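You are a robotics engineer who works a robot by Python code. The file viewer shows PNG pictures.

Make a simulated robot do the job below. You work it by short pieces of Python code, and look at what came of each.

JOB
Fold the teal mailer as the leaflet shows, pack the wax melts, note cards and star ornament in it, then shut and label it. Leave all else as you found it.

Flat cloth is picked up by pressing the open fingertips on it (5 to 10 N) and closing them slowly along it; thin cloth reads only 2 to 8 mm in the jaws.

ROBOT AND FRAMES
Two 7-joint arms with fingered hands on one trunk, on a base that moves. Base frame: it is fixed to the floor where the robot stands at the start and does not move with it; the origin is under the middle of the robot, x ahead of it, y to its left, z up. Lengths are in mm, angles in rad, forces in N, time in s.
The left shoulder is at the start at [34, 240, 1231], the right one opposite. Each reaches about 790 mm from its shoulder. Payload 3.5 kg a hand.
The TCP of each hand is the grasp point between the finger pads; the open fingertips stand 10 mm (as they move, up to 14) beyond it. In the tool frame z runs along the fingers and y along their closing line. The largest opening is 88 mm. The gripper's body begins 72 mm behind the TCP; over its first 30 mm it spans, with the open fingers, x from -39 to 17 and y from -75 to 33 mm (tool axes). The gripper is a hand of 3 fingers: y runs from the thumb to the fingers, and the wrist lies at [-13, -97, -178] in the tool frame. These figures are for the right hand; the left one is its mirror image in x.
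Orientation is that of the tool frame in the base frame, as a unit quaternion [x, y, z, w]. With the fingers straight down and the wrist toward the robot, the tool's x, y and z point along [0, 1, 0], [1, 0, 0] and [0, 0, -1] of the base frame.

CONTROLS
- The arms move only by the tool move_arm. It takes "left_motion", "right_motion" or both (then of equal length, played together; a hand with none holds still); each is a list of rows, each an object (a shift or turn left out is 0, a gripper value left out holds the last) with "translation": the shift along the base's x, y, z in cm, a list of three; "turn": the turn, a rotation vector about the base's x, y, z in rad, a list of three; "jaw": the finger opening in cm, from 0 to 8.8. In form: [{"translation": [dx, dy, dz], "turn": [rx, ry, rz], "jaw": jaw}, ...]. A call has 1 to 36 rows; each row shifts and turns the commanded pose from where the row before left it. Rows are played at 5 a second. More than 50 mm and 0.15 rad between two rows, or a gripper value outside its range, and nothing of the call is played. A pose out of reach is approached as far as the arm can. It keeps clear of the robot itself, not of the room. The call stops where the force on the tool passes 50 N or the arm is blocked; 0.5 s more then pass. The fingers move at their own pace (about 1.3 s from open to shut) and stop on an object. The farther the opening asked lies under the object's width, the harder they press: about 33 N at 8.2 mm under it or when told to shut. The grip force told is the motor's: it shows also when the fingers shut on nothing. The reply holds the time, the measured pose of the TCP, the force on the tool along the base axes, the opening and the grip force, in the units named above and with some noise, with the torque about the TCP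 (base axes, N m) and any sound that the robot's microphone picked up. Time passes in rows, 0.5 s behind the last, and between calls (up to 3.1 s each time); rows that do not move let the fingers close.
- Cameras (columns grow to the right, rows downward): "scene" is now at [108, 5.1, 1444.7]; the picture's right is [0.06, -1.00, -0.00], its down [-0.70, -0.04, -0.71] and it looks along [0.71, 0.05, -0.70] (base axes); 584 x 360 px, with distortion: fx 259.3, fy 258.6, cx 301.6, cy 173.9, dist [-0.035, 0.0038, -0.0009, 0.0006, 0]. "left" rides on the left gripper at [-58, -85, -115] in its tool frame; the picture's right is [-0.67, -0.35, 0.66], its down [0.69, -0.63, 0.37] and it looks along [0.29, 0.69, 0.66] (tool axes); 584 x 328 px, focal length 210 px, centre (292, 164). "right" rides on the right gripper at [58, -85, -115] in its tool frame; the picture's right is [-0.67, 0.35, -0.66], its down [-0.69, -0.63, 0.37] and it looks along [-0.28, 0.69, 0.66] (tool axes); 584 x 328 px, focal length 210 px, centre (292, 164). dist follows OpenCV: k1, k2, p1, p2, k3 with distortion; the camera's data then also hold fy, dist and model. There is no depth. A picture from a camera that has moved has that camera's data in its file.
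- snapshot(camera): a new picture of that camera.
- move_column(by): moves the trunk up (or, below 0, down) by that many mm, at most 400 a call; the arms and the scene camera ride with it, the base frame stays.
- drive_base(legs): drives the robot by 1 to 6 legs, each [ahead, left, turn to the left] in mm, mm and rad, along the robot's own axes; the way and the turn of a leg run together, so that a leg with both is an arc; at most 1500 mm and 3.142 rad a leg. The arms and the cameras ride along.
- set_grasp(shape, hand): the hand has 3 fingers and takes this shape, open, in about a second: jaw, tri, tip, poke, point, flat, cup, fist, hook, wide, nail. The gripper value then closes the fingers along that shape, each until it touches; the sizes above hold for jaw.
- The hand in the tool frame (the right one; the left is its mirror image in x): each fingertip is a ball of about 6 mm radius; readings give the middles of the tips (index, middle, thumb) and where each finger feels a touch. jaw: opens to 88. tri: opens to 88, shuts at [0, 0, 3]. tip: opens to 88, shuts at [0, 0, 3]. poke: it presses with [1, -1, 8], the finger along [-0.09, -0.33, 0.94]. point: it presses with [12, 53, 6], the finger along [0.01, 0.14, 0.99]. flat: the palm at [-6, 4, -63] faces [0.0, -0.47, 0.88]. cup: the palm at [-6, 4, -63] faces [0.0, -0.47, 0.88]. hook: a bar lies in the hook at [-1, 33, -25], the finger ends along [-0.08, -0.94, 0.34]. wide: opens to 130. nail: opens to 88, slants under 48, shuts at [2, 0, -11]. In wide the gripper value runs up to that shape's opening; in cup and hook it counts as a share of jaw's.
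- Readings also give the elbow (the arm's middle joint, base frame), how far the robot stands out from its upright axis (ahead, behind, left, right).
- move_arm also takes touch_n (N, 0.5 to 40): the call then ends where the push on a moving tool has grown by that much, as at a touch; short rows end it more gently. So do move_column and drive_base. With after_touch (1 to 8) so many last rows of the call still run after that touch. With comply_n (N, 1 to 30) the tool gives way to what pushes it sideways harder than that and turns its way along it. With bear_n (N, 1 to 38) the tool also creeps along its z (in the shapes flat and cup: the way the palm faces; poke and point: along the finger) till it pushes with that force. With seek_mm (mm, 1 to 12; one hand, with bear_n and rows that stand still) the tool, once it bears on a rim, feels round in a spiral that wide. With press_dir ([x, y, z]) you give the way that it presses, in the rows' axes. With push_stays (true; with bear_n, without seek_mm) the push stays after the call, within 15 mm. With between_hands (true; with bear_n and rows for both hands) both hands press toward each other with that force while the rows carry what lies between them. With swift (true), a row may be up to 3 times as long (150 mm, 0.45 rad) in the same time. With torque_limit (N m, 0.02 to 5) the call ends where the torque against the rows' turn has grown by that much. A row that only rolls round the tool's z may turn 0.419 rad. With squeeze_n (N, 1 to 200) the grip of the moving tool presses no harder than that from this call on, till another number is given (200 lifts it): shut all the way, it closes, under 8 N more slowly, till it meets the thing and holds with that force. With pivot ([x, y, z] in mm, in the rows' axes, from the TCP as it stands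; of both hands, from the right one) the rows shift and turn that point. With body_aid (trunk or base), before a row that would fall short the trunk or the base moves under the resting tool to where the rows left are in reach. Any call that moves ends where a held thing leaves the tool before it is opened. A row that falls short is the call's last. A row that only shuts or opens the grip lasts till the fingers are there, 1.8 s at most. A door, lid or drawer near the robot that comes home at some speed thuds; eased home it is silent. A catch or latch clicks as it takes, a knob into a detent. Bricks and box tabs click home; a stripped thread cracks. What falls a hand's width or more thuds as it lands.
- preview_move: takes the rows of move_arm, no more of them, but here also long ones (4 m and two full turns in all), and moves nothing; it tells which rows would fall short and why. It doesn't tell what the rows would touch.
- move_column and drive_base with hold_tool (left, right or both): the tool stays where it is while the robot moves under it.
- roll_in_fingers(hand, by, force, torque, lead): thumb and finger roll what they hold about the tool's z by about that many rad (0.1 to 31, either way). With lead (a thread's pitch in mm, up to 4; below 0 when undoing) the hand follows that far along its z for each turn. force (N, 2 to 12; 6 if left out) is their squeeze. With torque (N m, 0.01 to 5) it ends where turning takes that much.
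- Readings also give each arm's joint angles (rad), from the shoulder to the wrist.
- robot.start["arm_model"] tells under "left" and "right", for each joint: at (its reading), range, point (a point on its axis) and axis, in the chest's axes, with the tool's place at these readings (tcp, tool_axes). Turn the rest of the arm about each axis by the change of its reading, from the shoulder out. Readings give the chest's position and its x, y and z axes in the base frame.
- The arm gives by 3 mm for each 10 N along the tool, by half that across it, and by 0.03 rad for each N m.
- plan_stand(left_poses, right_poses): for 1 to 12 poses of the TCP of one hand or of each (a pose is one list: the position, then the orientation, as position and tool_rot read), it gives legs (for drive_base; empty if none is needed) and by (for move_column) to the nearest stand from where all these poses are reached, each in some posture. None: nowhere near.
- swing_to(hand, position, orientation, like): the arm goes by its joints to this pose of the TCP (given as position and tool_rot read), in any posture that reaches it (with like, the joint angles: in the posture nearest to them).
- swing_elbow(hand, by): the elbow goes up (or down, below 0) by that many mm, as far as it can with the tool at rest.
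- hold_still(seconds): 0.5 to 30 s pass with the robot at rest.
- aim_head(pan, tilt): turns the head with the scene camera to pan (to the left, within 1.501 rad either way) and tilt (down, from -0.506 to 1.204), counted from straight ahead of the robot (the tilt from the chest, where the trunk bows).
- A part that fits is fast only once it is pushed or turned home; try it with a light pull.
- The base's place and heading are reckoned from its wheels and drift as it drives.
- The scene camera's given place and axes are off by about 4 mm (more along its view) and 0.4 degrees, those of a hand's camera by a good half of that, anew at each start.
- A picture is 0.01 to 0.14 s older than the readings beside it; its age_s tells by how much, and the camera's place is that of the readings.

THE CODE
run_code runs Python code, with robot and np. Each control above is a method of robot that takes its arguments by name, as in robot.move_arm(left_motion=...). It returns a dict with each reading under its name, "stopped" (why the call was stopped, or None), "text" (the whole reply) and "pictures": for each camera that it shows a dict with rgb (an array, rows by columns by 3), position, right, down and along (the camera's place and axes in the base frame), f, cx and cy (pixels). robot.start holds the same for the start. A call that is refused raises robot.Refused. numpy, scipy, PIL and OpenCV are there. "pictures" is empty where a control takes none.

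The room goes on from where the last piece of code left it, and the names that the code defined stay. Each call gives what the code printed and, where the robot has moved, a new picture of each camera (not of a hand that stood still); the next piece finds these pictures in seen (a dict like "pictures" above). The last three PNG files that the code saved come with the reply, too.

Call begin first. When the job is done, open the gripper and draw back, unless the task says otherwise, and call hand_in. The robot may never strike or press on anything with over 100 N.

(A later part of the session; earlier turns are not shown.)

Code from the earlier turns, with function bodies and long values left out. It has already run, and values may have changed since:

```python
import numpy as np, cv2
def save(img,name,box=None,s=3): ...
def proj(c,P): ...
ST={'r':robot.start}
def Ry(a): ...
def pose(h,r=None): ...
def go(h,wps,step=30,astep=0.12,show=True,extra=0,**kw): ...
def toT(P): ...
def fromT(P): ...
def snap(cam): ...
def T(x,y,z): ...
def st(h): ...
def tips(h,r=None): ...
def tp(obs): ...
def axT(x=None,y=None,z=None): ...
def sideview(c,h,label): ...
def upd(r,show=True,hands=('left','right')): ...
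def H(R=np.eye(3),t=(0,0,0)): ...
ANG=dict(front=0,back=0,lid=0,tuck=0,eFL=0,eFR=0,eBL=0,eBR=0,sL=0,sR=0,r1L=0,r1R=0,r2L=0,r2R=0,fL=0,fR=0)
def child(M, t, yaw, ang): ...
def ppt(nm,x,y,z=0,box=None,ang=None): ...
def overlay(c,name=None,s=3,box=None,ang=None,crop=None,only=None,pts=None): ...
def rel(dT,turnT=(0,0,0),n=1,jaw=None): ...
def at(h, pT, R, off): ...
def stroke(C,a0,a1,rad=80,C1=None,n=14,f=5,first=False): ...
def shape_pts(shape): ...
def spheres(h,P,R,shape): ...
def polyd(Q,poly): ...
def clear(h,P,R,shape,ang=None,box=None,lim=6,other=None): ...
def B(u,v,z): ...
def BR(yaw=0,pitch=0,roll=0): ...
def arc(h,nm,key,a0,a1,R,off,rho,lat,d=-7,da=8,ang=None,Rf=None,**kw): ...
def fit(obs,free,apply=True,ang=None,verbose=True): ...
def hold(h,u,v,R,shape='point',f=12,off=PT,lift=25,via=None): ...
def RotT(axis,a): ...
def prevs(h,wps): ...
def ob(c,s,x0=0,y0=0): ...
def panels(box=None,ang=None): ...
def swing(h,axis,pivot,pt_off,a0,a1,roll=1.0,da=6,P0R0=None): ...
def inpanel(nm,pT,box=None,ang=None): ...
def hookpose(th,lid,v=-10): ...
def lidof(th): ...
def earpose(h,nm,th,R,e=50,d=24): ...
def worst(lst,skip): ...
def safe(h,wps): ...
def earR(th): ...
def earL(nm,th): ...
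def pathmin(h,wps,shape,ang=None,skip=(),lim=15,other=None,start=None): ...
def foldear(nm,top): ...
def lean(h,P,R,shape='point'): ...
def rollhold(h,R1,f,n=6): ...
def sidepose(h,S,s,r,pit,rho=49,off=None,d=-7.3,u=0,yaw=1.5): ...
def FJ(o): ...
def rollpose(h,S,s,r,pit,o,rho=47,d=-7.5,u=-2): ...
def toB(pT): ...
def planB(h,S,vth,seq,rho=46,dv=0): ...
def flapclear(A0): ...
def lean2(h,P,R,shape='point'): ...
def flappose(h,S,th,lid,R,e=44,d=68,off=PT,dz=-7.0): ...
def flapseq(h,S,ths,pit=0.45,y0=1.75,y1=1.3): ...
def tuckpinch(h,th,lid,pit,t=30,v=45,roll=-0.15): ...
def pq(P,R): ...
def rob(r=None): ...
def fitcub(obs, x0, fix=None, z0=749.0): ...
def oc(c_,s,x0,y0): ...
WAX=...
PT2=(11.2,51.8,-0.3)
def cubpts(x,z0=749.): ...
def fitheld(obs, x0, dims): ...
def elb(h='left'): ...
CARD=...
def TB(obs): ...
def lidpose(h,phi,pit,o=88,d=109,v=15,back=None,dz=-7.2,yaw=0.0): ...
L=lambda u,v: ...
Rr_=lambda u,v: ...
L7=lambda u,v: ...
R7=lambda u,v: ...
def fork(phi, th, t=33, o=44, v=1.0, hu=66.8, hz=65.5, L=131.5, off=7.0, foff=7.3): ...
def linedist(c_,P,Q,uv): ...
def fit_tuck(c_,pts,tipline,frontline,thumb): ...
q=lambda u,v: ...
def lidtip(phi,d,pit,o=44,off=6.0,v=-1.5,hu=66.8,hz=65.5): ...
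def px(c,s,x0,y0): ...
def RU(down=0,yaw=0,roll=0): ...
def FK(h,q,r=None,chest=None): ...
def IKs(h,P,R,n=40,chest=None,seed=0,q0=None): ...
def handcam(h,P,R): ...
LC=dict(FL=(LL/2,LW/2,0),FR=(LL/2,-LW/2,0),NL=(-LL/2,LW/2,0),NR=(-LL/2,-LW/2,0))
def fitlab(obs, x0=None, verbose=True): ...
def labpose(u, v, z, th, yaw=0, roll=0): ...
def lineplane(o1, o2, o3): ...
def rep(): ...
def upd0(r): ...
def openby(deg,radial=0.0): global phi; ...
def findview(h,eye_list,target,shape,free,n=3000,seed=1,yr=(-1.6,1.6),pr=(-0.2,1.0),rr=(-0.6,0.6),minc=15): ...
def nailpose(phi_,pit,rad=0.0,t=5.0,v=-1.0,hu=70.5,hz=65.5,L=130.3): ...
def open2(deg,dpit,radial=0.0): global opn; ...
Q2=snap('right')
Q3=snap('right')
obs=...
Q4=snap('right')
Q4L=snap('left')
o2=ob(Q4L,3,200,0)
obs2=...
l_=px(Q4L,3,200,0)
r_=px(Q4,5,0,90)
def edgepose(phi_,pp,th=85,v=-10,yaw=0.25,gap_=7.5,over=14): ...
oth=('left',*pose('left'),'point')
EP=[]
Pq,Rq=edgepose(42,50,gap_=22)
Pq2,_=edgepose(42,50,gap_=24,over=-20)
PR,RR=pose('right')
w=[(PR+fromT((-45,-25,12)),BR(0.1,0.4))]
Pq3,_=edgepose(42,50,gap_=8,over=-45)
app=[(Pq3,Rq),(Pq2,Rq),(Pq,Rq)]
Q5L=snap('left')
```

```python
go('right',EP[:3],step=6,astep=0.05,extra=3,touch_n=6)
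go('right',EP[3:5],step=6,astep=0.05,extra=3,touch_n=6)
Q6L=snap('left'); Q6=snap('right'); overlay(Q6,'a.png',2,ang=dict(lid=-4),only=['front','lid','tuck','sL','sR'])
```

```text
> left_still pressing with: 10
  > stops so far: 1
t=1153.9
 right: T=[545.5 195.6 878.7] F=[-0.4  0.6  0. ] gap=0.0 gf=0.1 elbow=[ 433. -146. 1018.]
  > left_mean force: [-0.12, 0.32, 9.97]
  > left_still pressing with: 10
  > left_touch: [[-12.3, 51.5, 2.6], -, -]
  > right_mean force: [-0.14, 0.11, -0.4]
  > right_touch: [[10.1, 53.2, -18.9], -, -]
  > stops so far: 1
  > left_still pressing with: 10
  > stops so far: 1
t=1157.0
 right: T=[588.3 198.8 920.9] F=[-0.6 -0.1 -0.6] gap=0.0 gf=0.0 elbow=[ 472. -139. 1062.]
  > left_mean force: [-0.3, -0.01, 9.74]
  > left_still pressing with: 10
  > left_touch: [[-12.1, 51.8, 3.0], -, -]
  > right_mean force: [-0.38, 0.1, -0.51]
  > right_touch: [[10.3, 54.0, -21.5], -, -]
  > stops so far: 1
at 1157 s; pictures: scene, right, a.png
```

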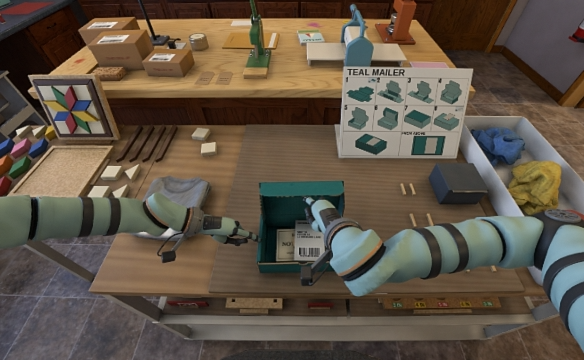

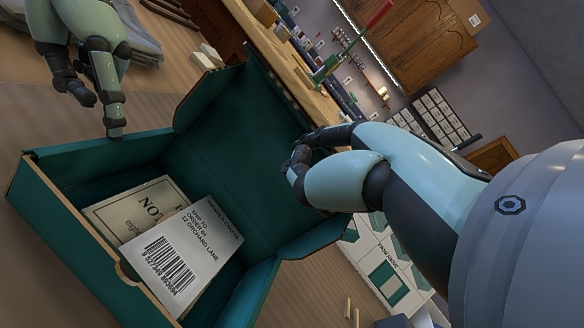

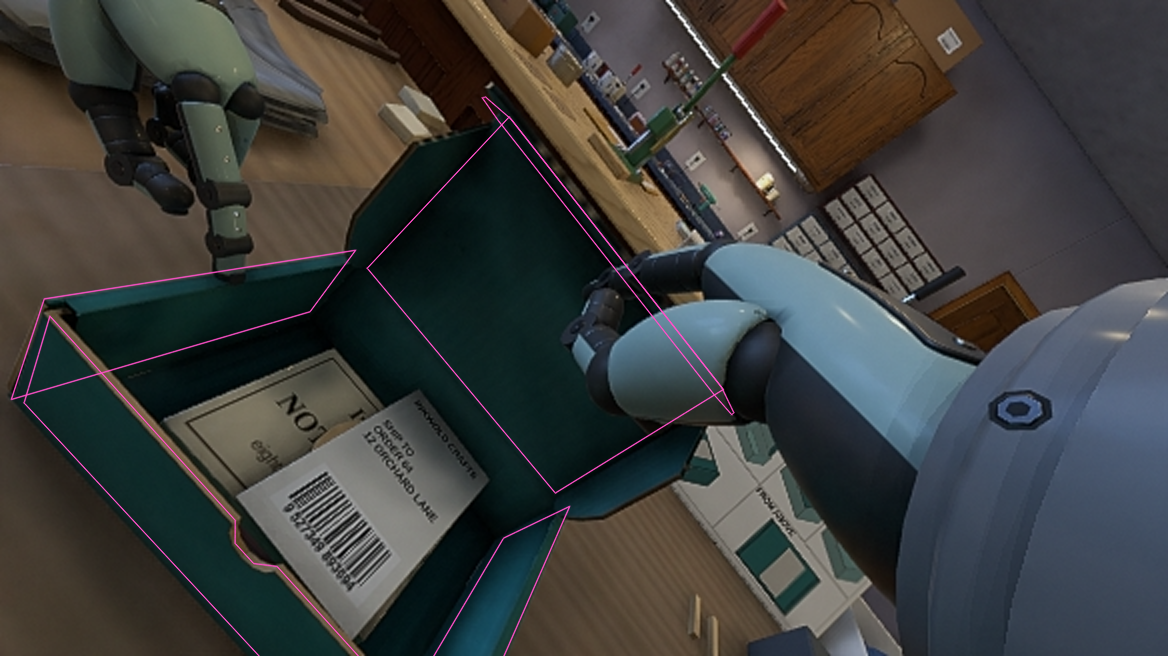

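```python
go('right',EP[5:7]+[edgepose(-35,13)],step=6,astep=0.05,extra=3,touch_n=6)
back=[EP[6],EP[5],edgepose(-8,25,gap_=9),edgepose(-8,25,gap_=35,over=0)]
safe('right',back); go('right',back,step=7,astep=0.05,extra=3)
Q7=snap('right'); Q7L=snap('left'); Q7S=snap('scene'); overlay(Q7,'a.png',3,ang=dict(lid=-12),only=['front','lid','tuck','sL','sR'],crop=(0,0,400,328))
save(Q7['rgb'],'b.png',(90,160,280,328),6); save(Q7S['rgb'],'c.png',(250,200,360,285),10)
```

```text
> left_still pressing with: 10
  > stops so far: 1
t=1161.0
 right: T=[659.  200.4 937.1] F=[-0.8 -1.1  0.3] gap=80.4 gf=0.0 elbow=[ 503. -129. 1118.]
  > left_mean force: [-0.31, -0.02, 9.71]
  > left_still pressing with: 10
  > left_touch: [[-12.2, 50.8, 2.5], -, -]
  > right_mean force: [-0.5, -0.26, -0.08]
  > right_touch: [[9.8, 52.4, -27.8], -, -]
  > stops so far: 1
  > left_still pressing with: 10
  > stops so far: 1
t=1165.1
 right: T=[565.4 195.3 926.5] F=[-0.6 -0.   0. ] gap=0.0 gf=0.1 elbow=[ 471. -139. 1068.]
  > left_mean force: [0.18, 0.24, 9.49]
  > left_still pressing with: 10
  > left_touch: [[-10.2, 51.8, 3.7], -, -]
  > right_mean force: [-0.16, 0.11, 0.23]
  > stops so far: 1
at 1165 s; pictures: scene, right, left, a.png, b.png, c.png
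```

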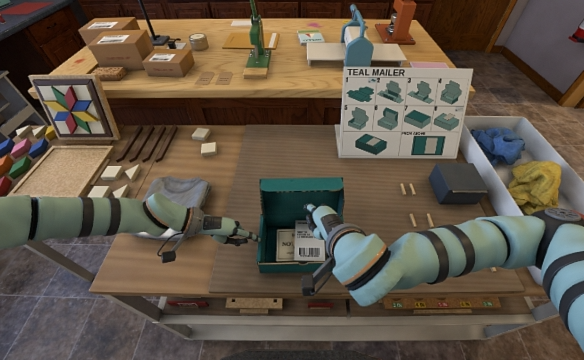

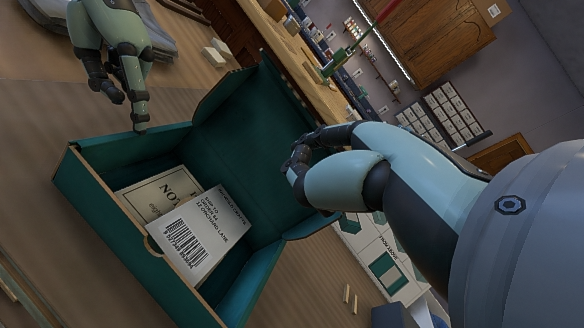

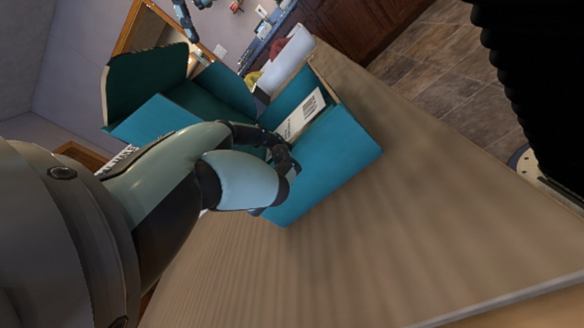

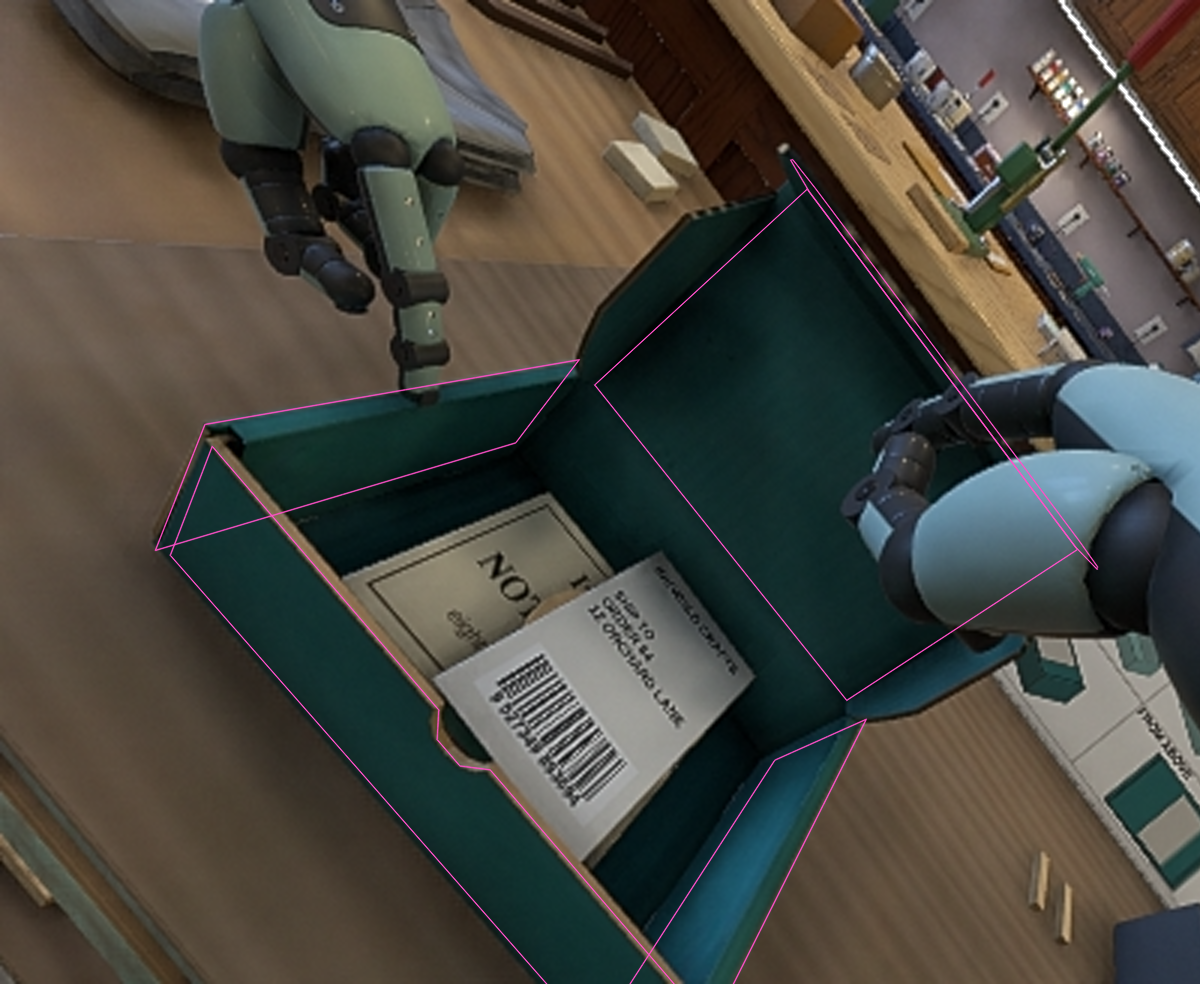

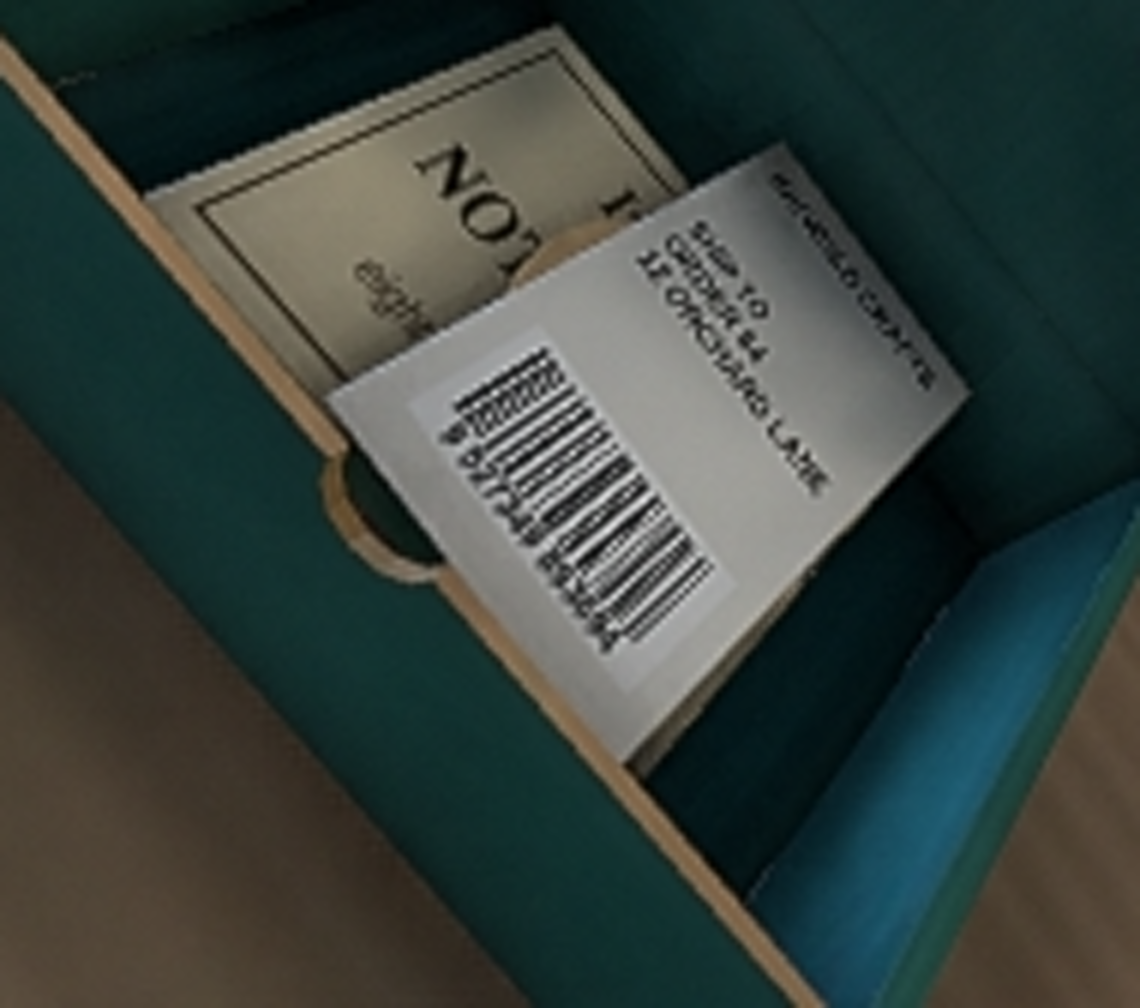

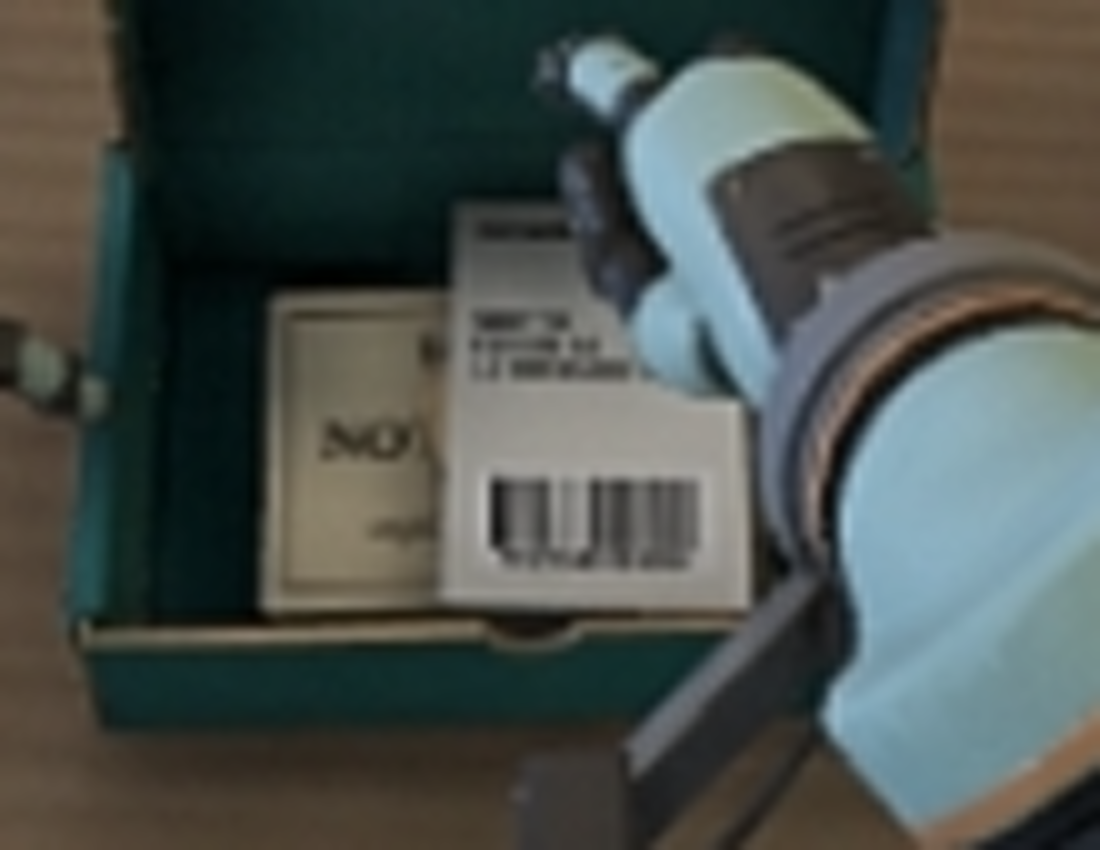

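```python
ANG.update(lid=-12,tuck=82)
r_=px(Q7,6,90,160); r6=px(Q6,2,0,0); l_=px(Q4L,3,200,0); q3=px(Q3,2.5,0,0)
obsLab=[('NL',r_(326,396)),('FL',r_(783,140)),('FR',r_(973,394)),('NL',r6(236,495)),('FL',r6(418,390)),('FR',r6(490,480)),('NL',l_(397,333)),('NR',l_(367,272)),('NL',q3(375,686)),('NR',q3(549,793))]
cT,MT=fitlab(obsLab,x0=np.r_[B(0,-18,45),0,0,0])
for k in LC: print(k,toB(cT+MT@np.array(LC[k])).round(1))
print('cards FL corner',TB([r_(555,25),r6(333,349),px(Q7S,10,250,200)(270,293)]),TB([r_(555,25),r6(333,349)]))
print('cards NL',TB([px(Q2,2,0,0)(119,571),q3(250,618),px(Q7S,10,250,200)(260,605)]))
print(CARD,WAX)
upd(robot.move_arm(left_motion=rel([0,0,15],n=5)+rel([0,20,20],n=2)),True,('left',))
```

```text
centre [613.4 212.3 789.6] yaw,pitch(down),roll deg [-0.4  1.3 -1.2] res [0.91 1.06 0.53 0.62 0.7  1.03 1.   0.72 0.38 1.23]
FL [60.5 16.3 38.5]
FR [ 57.  -59.8  40.1]
NL [-53.7  21.6  41.1]
NR [-57.2 -54.5  42.7]
cards FL corner (array([46.5, 67.7, 22.6]), array([2.8, 1.9, 4.5])) (array([57.5, 73.8,  8.3]), array([0.8, 0.8]))
cards NL (array([-49.8,  64.6,  39. ]), array([0.5, 3.5, 3.6]))
[1063.243  333.1     -0.009   89.2    127.5      9.7  ] [1064.928  200.885   -0.262   95.007   57.23    17.323]
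t=1166.9
 left: T=[599.3 408.9 832.5] F=[-0.2  0.6 -0.2] gap=0.0 gf=0.1 elbow=[ 428.  696. 1166.]
  > stops so far: 1
at 1167 s; pictures: scene, left
```

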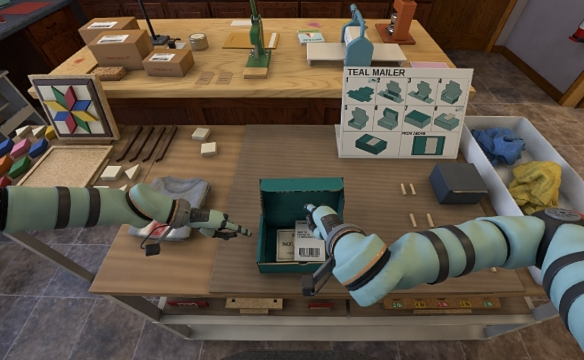

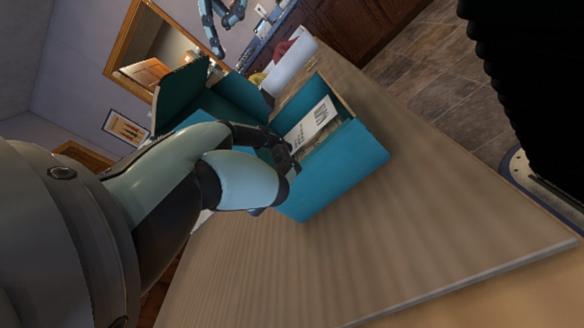

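```python
PR,RR=pose('right')
w=[(PR+fromT((-15,-25,10)),BR(0.6,0.2))]; print(pathmin('right',w,'point',lim=25)); safe('right',w); go('right',w,show=False)
upd(robot.set_grasp(shape='jaw',hand='right'),False)
Rg=BR(np.pi/2-0.046,0.02); Pg=T(*B(-37,-17.3,42.5))
oth=('left',*pose('left'),'point')
w=[(Pg+fromT((-10,0,120)),Rg,88),(Pg+[0,0,45],Rg,88)]
print(pathmin('right',w+[(Pg,Rg)],('jaw',88),lim=20,other=oth)); safe('right',w+[(Pg,Rg)])
go('right',w,step=20,extra=2)
print(ST['r']['right_fingertips'])
G1=snap('right'); G1L=snap('left'); save(G1['rgb'],'a.png',None,3); save(G1L['rgb'],'b.png',(200,30,420,230),5)
```

```text
{}
  > stops so far: 1
  > stops so far: 1
  > stops so far: 1
{}
  > stops so far: 1
t=1173.3
 right: T=[575.  212.2 836.4] F=[ 0.3 -0.1  0.1] gap=84.9 gf=0.0 elbow=[ 525. -106. 1192.]
  > left_mean force: [-0.14, -0.13, 0.31]
  > right_mean force: [0.08, 0.17, 0.0]
  > stops so far: 1
[[6.3, 49.3, 1.3], [-8.5, 48.5, 2.9], [0.0, -50.9, 1.3]]
at 1173 s; pictures: scene, right, a.png, b.png
```

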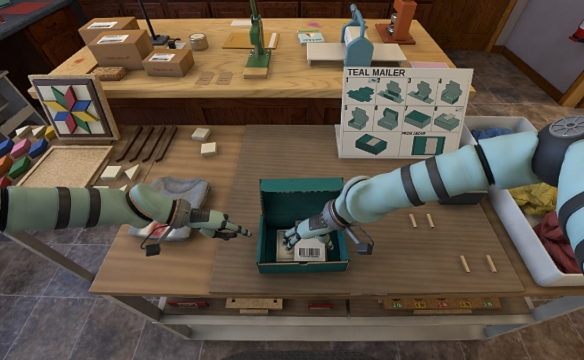

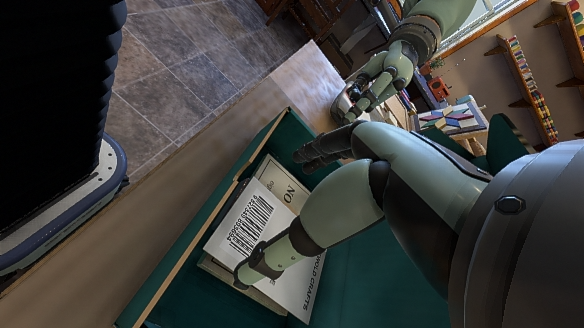

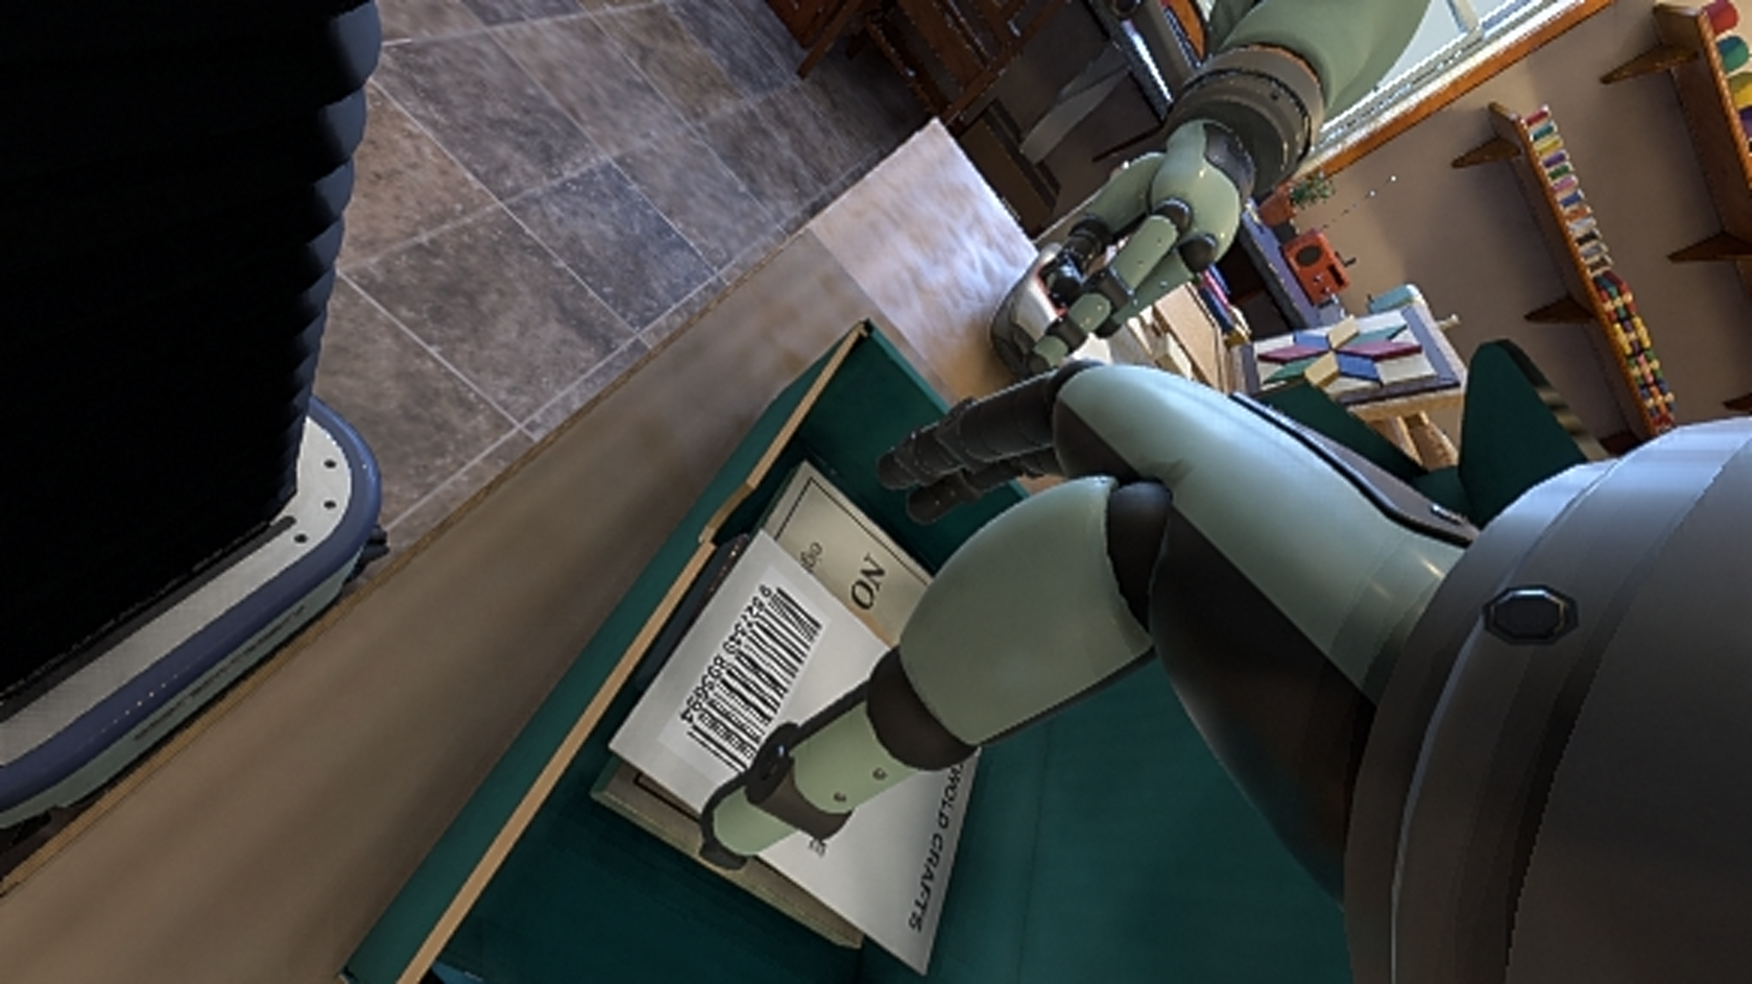

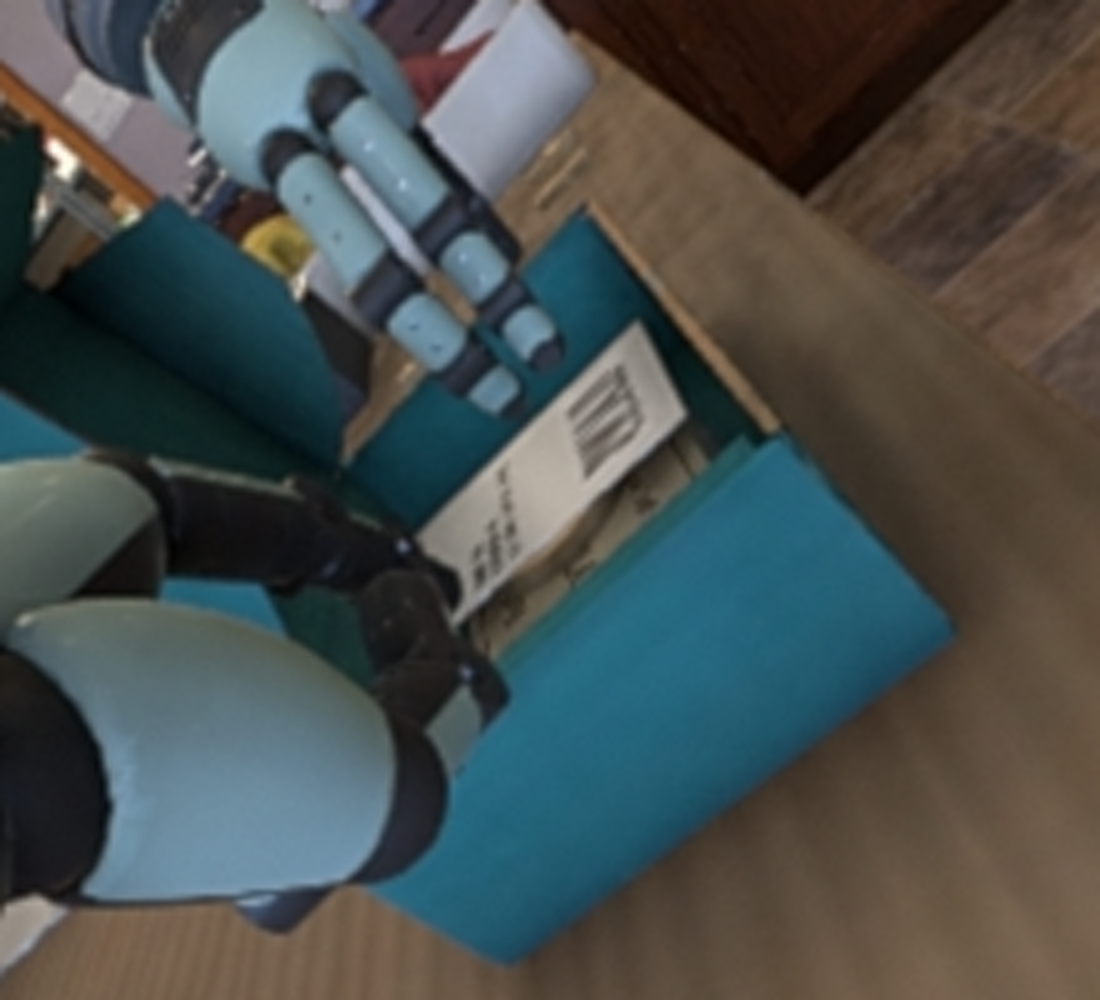

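```python
g_=px(G1,3,0,0); gl=px(G1L,5,200,30)
o1_=[('NL',g_(761,529)),('NR',g_(609,746)),('FR',g_(924,976))]; o2_=[('NL',gl(690,415)),('NR',gl(638,320))]
fitlab(o1_+o2_,x0=np.r_[B(0,-18,45),0,0,0])
cT,MT=fitlab(o1_+o2_+obsLab[:6],x0=np.r_[B(0,-18,45),0,0,0])
for k in LC: print(k,toB(cT+MT@np.array(LC[k])).round(1))
print('cards NL',TB([g_(804,461),px(Q2,2,0,0)(119,571),q3(250,618)]))
gp=cT+MT@np.array([-38,0,0]); print(toB(gp).round(1))
```

```text
centre [613.7 208.  789.3] yaw,pitch(down),roll deg [-0.5  1.1 -0.9] res [0.05 0.26 0.03 0.13 0.52]
centre [614.  210.3 788.4] yaw,pitch(down),roll deg [-0.3  0.6  0.1] res [1.27 2.31 3.27 1.11 1.78 3.36 2.1  1.57 2.47 0.87 0.36]
FL [60.9 14.4 38.9]
FR [ 57.6 -61.7  38.8]
NL [-53.3  19.3  40. ]
NR [-56.6 -56.8  39.9]
cards NL (array([-49.1,  65.8,  27.1]), array([0.3, 0.3, 0.5]))
[-35.8 -19.5  39.8]
at 1173 s; pictures: none, as the robot has not moved
```

```python
Pg=T(*B(-37,-20.5,41.5))
go('right',[(Pg+[0,0,16],Rg)],step=8,extra=3,touch_n=4)
print([toB(t).round(1) for t in tips('right')])
G2=snap('right'); G2L=snap('left'); save(G2['rgb'],'a.png',(170,110,370,328),5); save(G2L['rgb'],'b.png',(260,70,380,180),9)
```

```text
> stops so far: 1
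t=1175.2
 right: T=[573.  210.8 804.8] F=[ 0.2 -0.4  0.4] gap=84.9 gf=0.0 elbow=[ 521. -101. 1167.]
  > left_mean force: [0.01, -0.15, 0.27]
  > right_mean force: [-0.04, -0.02, 0.02]
  > stops so far: 1
[array([-42.8,  30.5,  55.7]), array([-28.1,  29. ,  54.1]), array([-41.1, -69.9,  53.3])]
at 1175 s; pictures: scene, right, a.png, b.png
```

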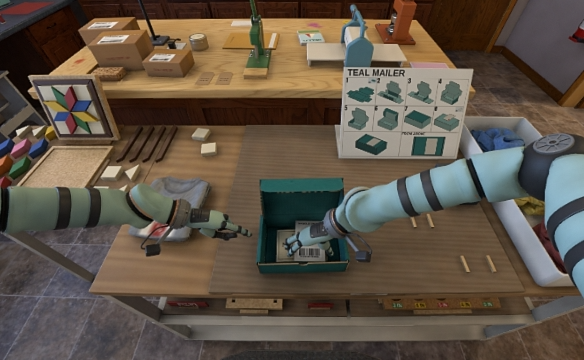

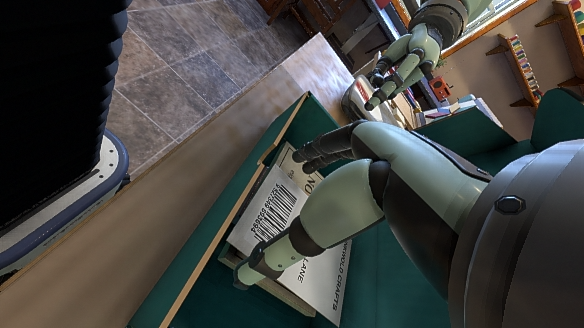

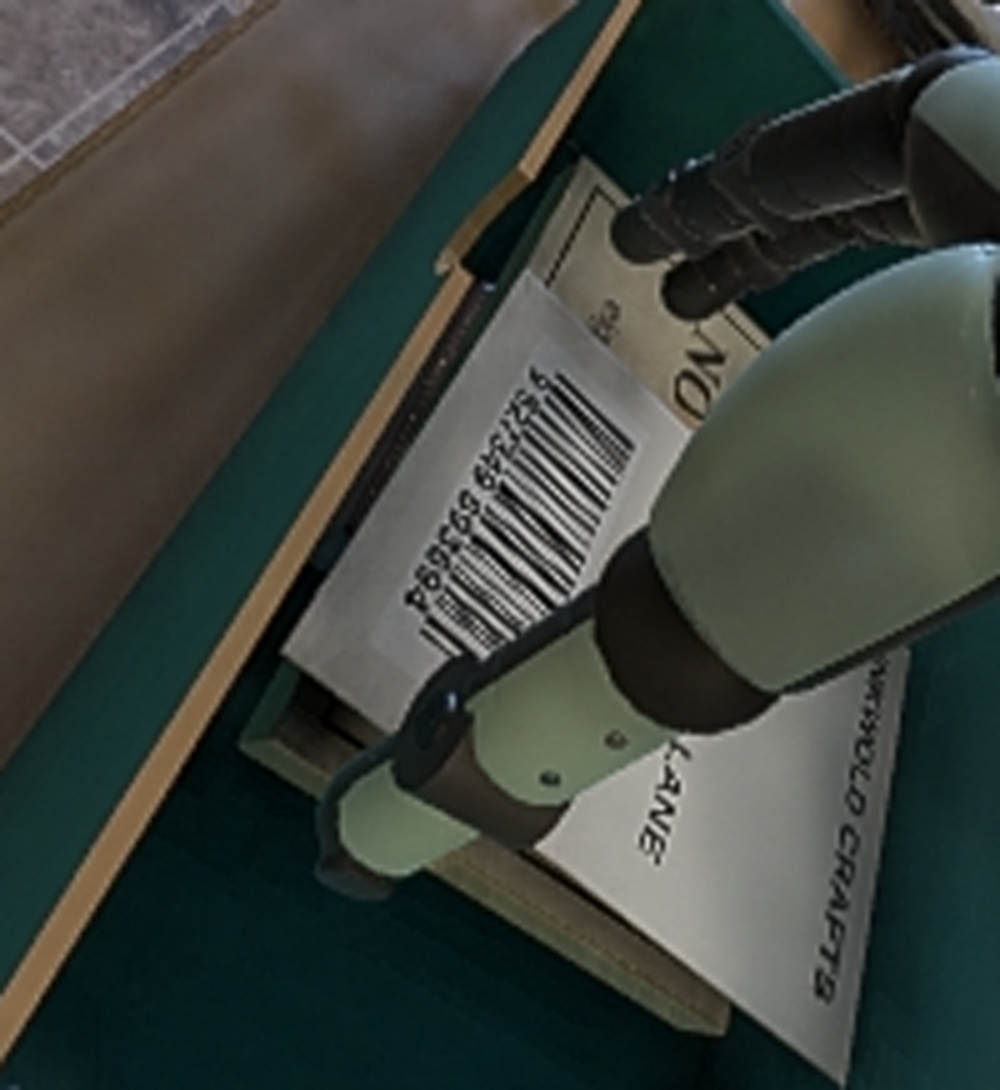

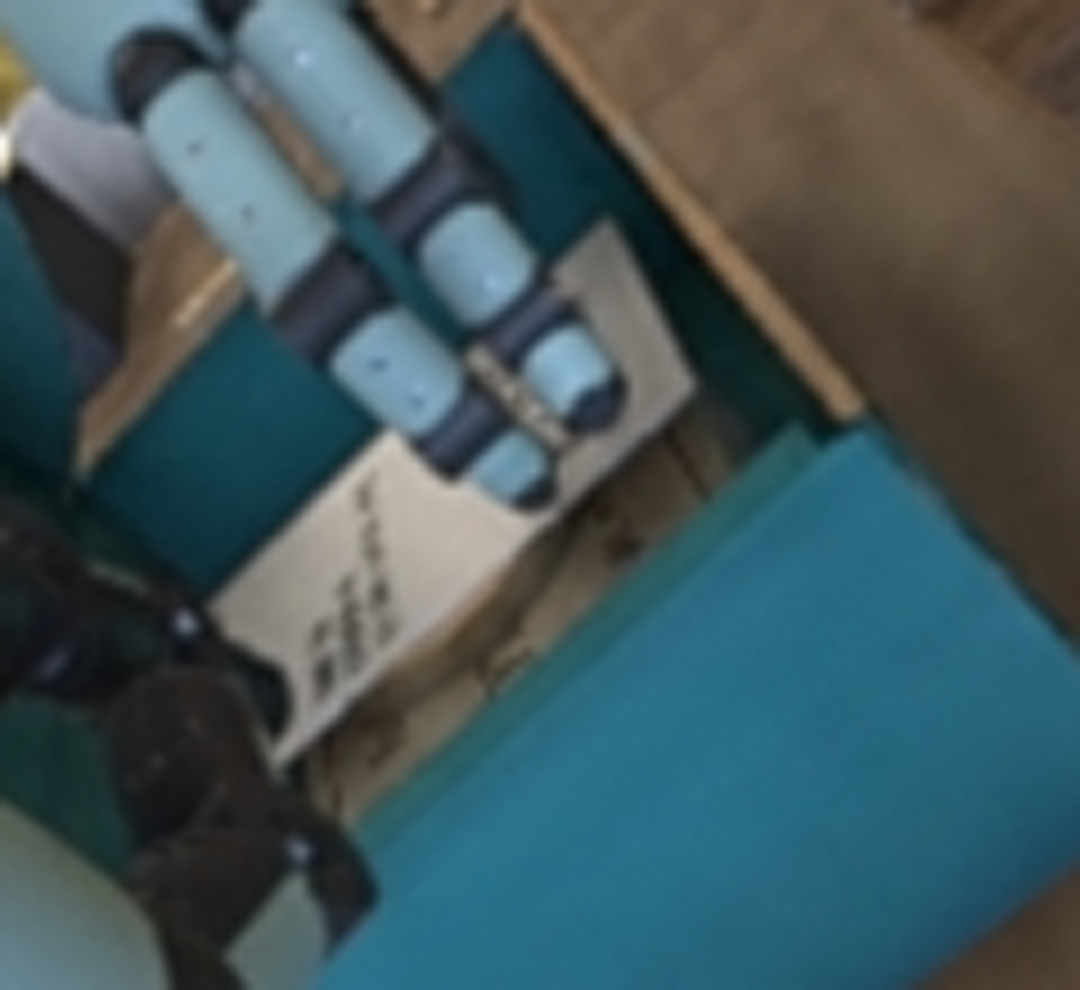

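```python
g2=px(G2,5,170,110); g2l=px(G2L,9,260,70)
o3_=[('NL',g2(528,267)),('NR',g2(281,654)),('FR',g2(845,1088))]
for o in (o3_+o1_, o3_+o1_+[('NL',g2l(699,386)),('NR',g2l(610,216))]):
    cT,MT=fitlab(o,x0=np.r_[B(0,-18,40),0,0,0])
    print([toB(cT+MT@np.array(p)).round(1) for p in [(-38,38.1,0),(-38,-38.1,0)]])
print('idx by cams',TB([g2(638,236),g2l(590,388)]),'mid',TB([g2(690,291),g2l(518,470)]))
for p,nm in [((638,236),0),((690,291),1),((368,835),2)]:
    t_=tips('right')[nm]; print(nm,(proj(G2,fromT(t_))[0]-[170,110])*5,p)
```

```text
centre [613.9 208.1 789.3] yaw,pitch(down),roll deg [-0.5  0.5  0. ] res [0.24 0.39 0.2  0.31 0.44 0.24]
[array([-34.1,  16.5,  40.7]), array([-37.7, -59.7,  40.6])]
centre [613.8 207.9 789.5] yaw,pitch(down),roll deg [-0.5  0.7 -0.2] res [0.3  0.44 0.19 0.24 0.5  0.26 0.27 0.46]
[array([-34.3,  16.3,  40.8]), array([-37.8, -59.8,  41.2])]
idx by cams (array([-43.5,  25.7,  56.6]), array([0.5, 0.5])) mid (array([-28.4,  26.6,  55.4]), array([0.9, 0.9]))
0 [645.327 222.91 ] (638, 236)
1 [692.032 286.296] (690, 291)
2 [389.247 800.08 ] (368, 835)
at 1175 s; pictures: none, as the robot has not moved
```

```python
upd(robot.move_arm(right_motion=rel((1.5,0,-14),n=7)+[{}]*3,touch_n=4),True,('right',))
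print([toB(t).round(1) for t in tips('right')])
r=upd(robot.move_arm(right_motion=[{'jaw':6.0}]+[{}]*12,squeeze_n=6),True,('right',))
print([toB(t).round(1) for t in tips('right')],r['right_fingertips'])
G3=snap('right'); G3L=snap('left'); save(G3['rgb'],'a.png',(170,110,370,328),5); save(G3L['rgb'],'b.png',(260,70,380,180),9)
```

```text
t=1177.4
 right: T=[575.7 211.2 791.5] F=[ 0.7  0.6 -0.9] gap=84.9 gf=0.0 elbow=[ 522. -104. 1151.]
  > left_mean force: [-0.08, 0.31, 0.41]
  > right_mean force: [-0.09, 0.1, -0.1]
  > stops so far: 1
[array([-40.1,  30.8,  42.4]), array([-25.4,  29.3,  40.8]), array([-38.4, -69.6,  40. ])]
t=1180.8
 right: T=[574.4 210.1 790.8] F=[-0.1  0.7  2.1] gap=70.6 gf=6.1 elbow=[ 518. -103. 1151.]
  > left_mean force: [0.03, -0.05, -0.12]
  > right_mean force: [-0.23, -0.1, 1.65]
  > right_touch: [[3.8, 38.6, 9.5], [-10.7, 39.2, 6.2], [-0.2, -35.6, 0.0]]
  > stops so far: 1
[array([-40.4,  16.2,  38.5]), array([-26.7,  22. ,  39.9]), array([-39.3, -61.3,  37.2])] [[4.6, 35.8, 4.2], [-8.8, 42.2, 3.0], [0.0, -41.6, 3.5]]
at 1181 s; pictures: scene, right, a.png, b.png
```

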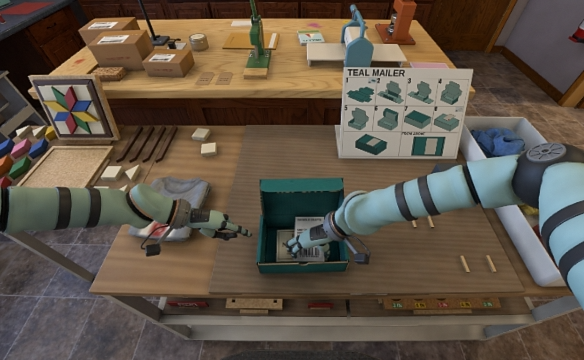

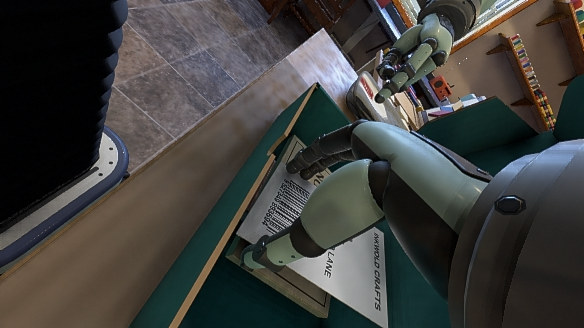

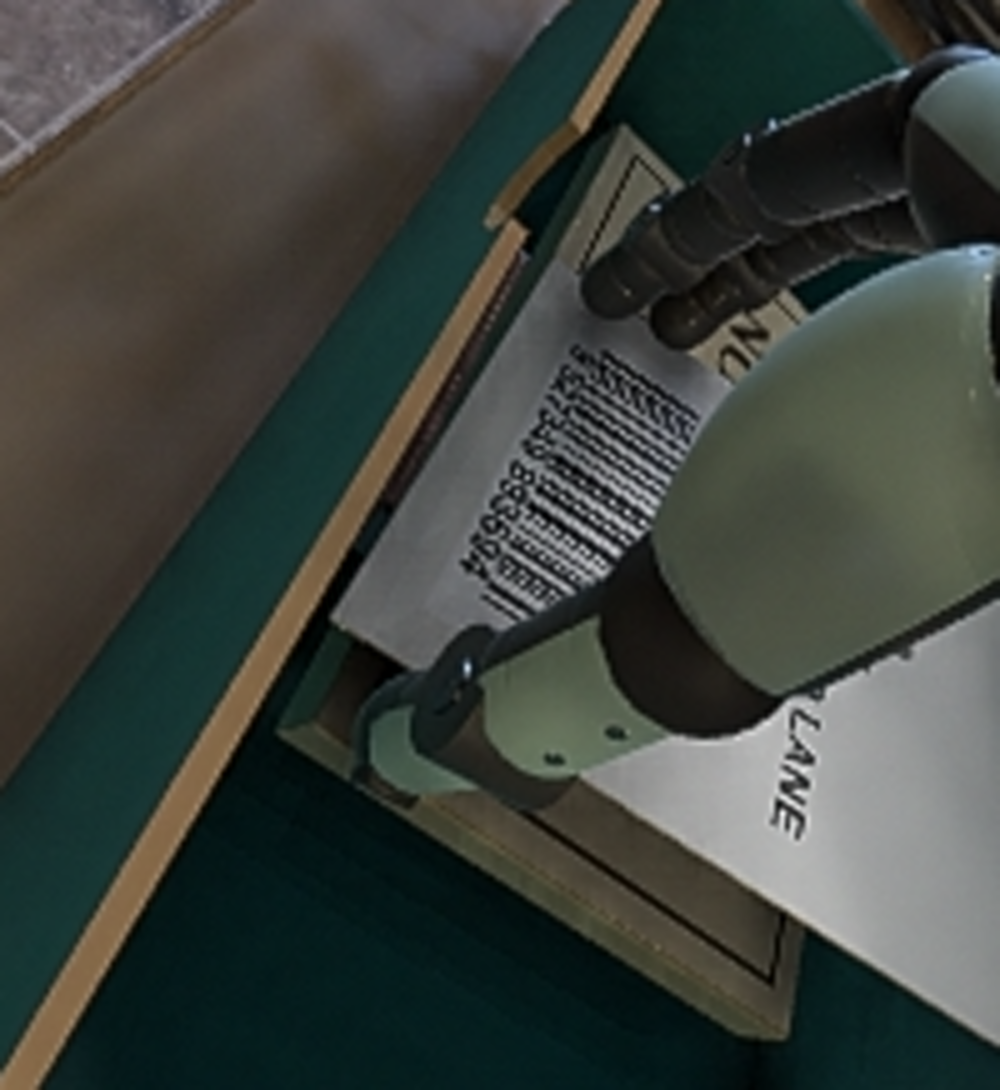

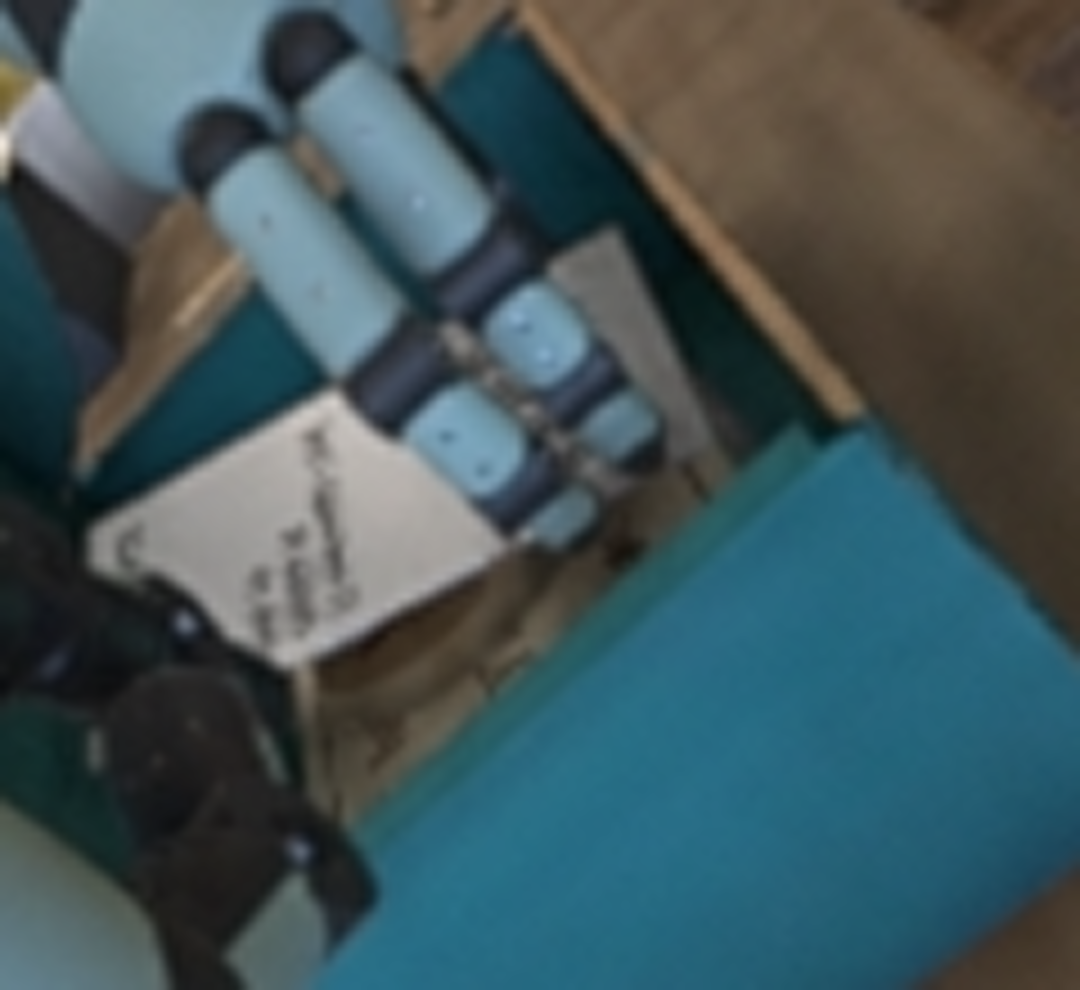

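```python
r=upd(robot.move_arm(right_motion=[{'jaw':7.6}]*2+[{'jaw':8.0}]*2+[{'jaw':8.4}]*2+[{'jaw':8.8}]+[{}]*5),True,('right',))
print([toB(t).round(1) for t in tips('right')],r['right_fingertips'])
G4=snap('right'); G4L=snap('left'); save(G4['rgb'],'a.png',(170,110,400,328),5); save(G4L['rgb'],'b.png',(260,70,380,180),9)
```

```text
t=1189.0
 right: T=[576.4 210.3 789.7] F=[0.4 0.1 0.2] gap=83.7 gf=0.1 elbow=[ 519. -103. 1152.]
  > left_mean force: [-0.05, -0.08, 0.08]
  > right_mean force: [-0.01, -0.03, 0.16]
  > stops so far: 1
[array([-37.9,  30.3,  39.8]), array([-23.9,  30.3,  39. ]), array([-38.2, -70.6,  38.9])] [[4.8, 49.8, 2.1], [-9.2, 50.4, 2.9], [0.4, -51.0, 0.6]]
at 1189 s; pictures: scene, right, a.png, b.png
```

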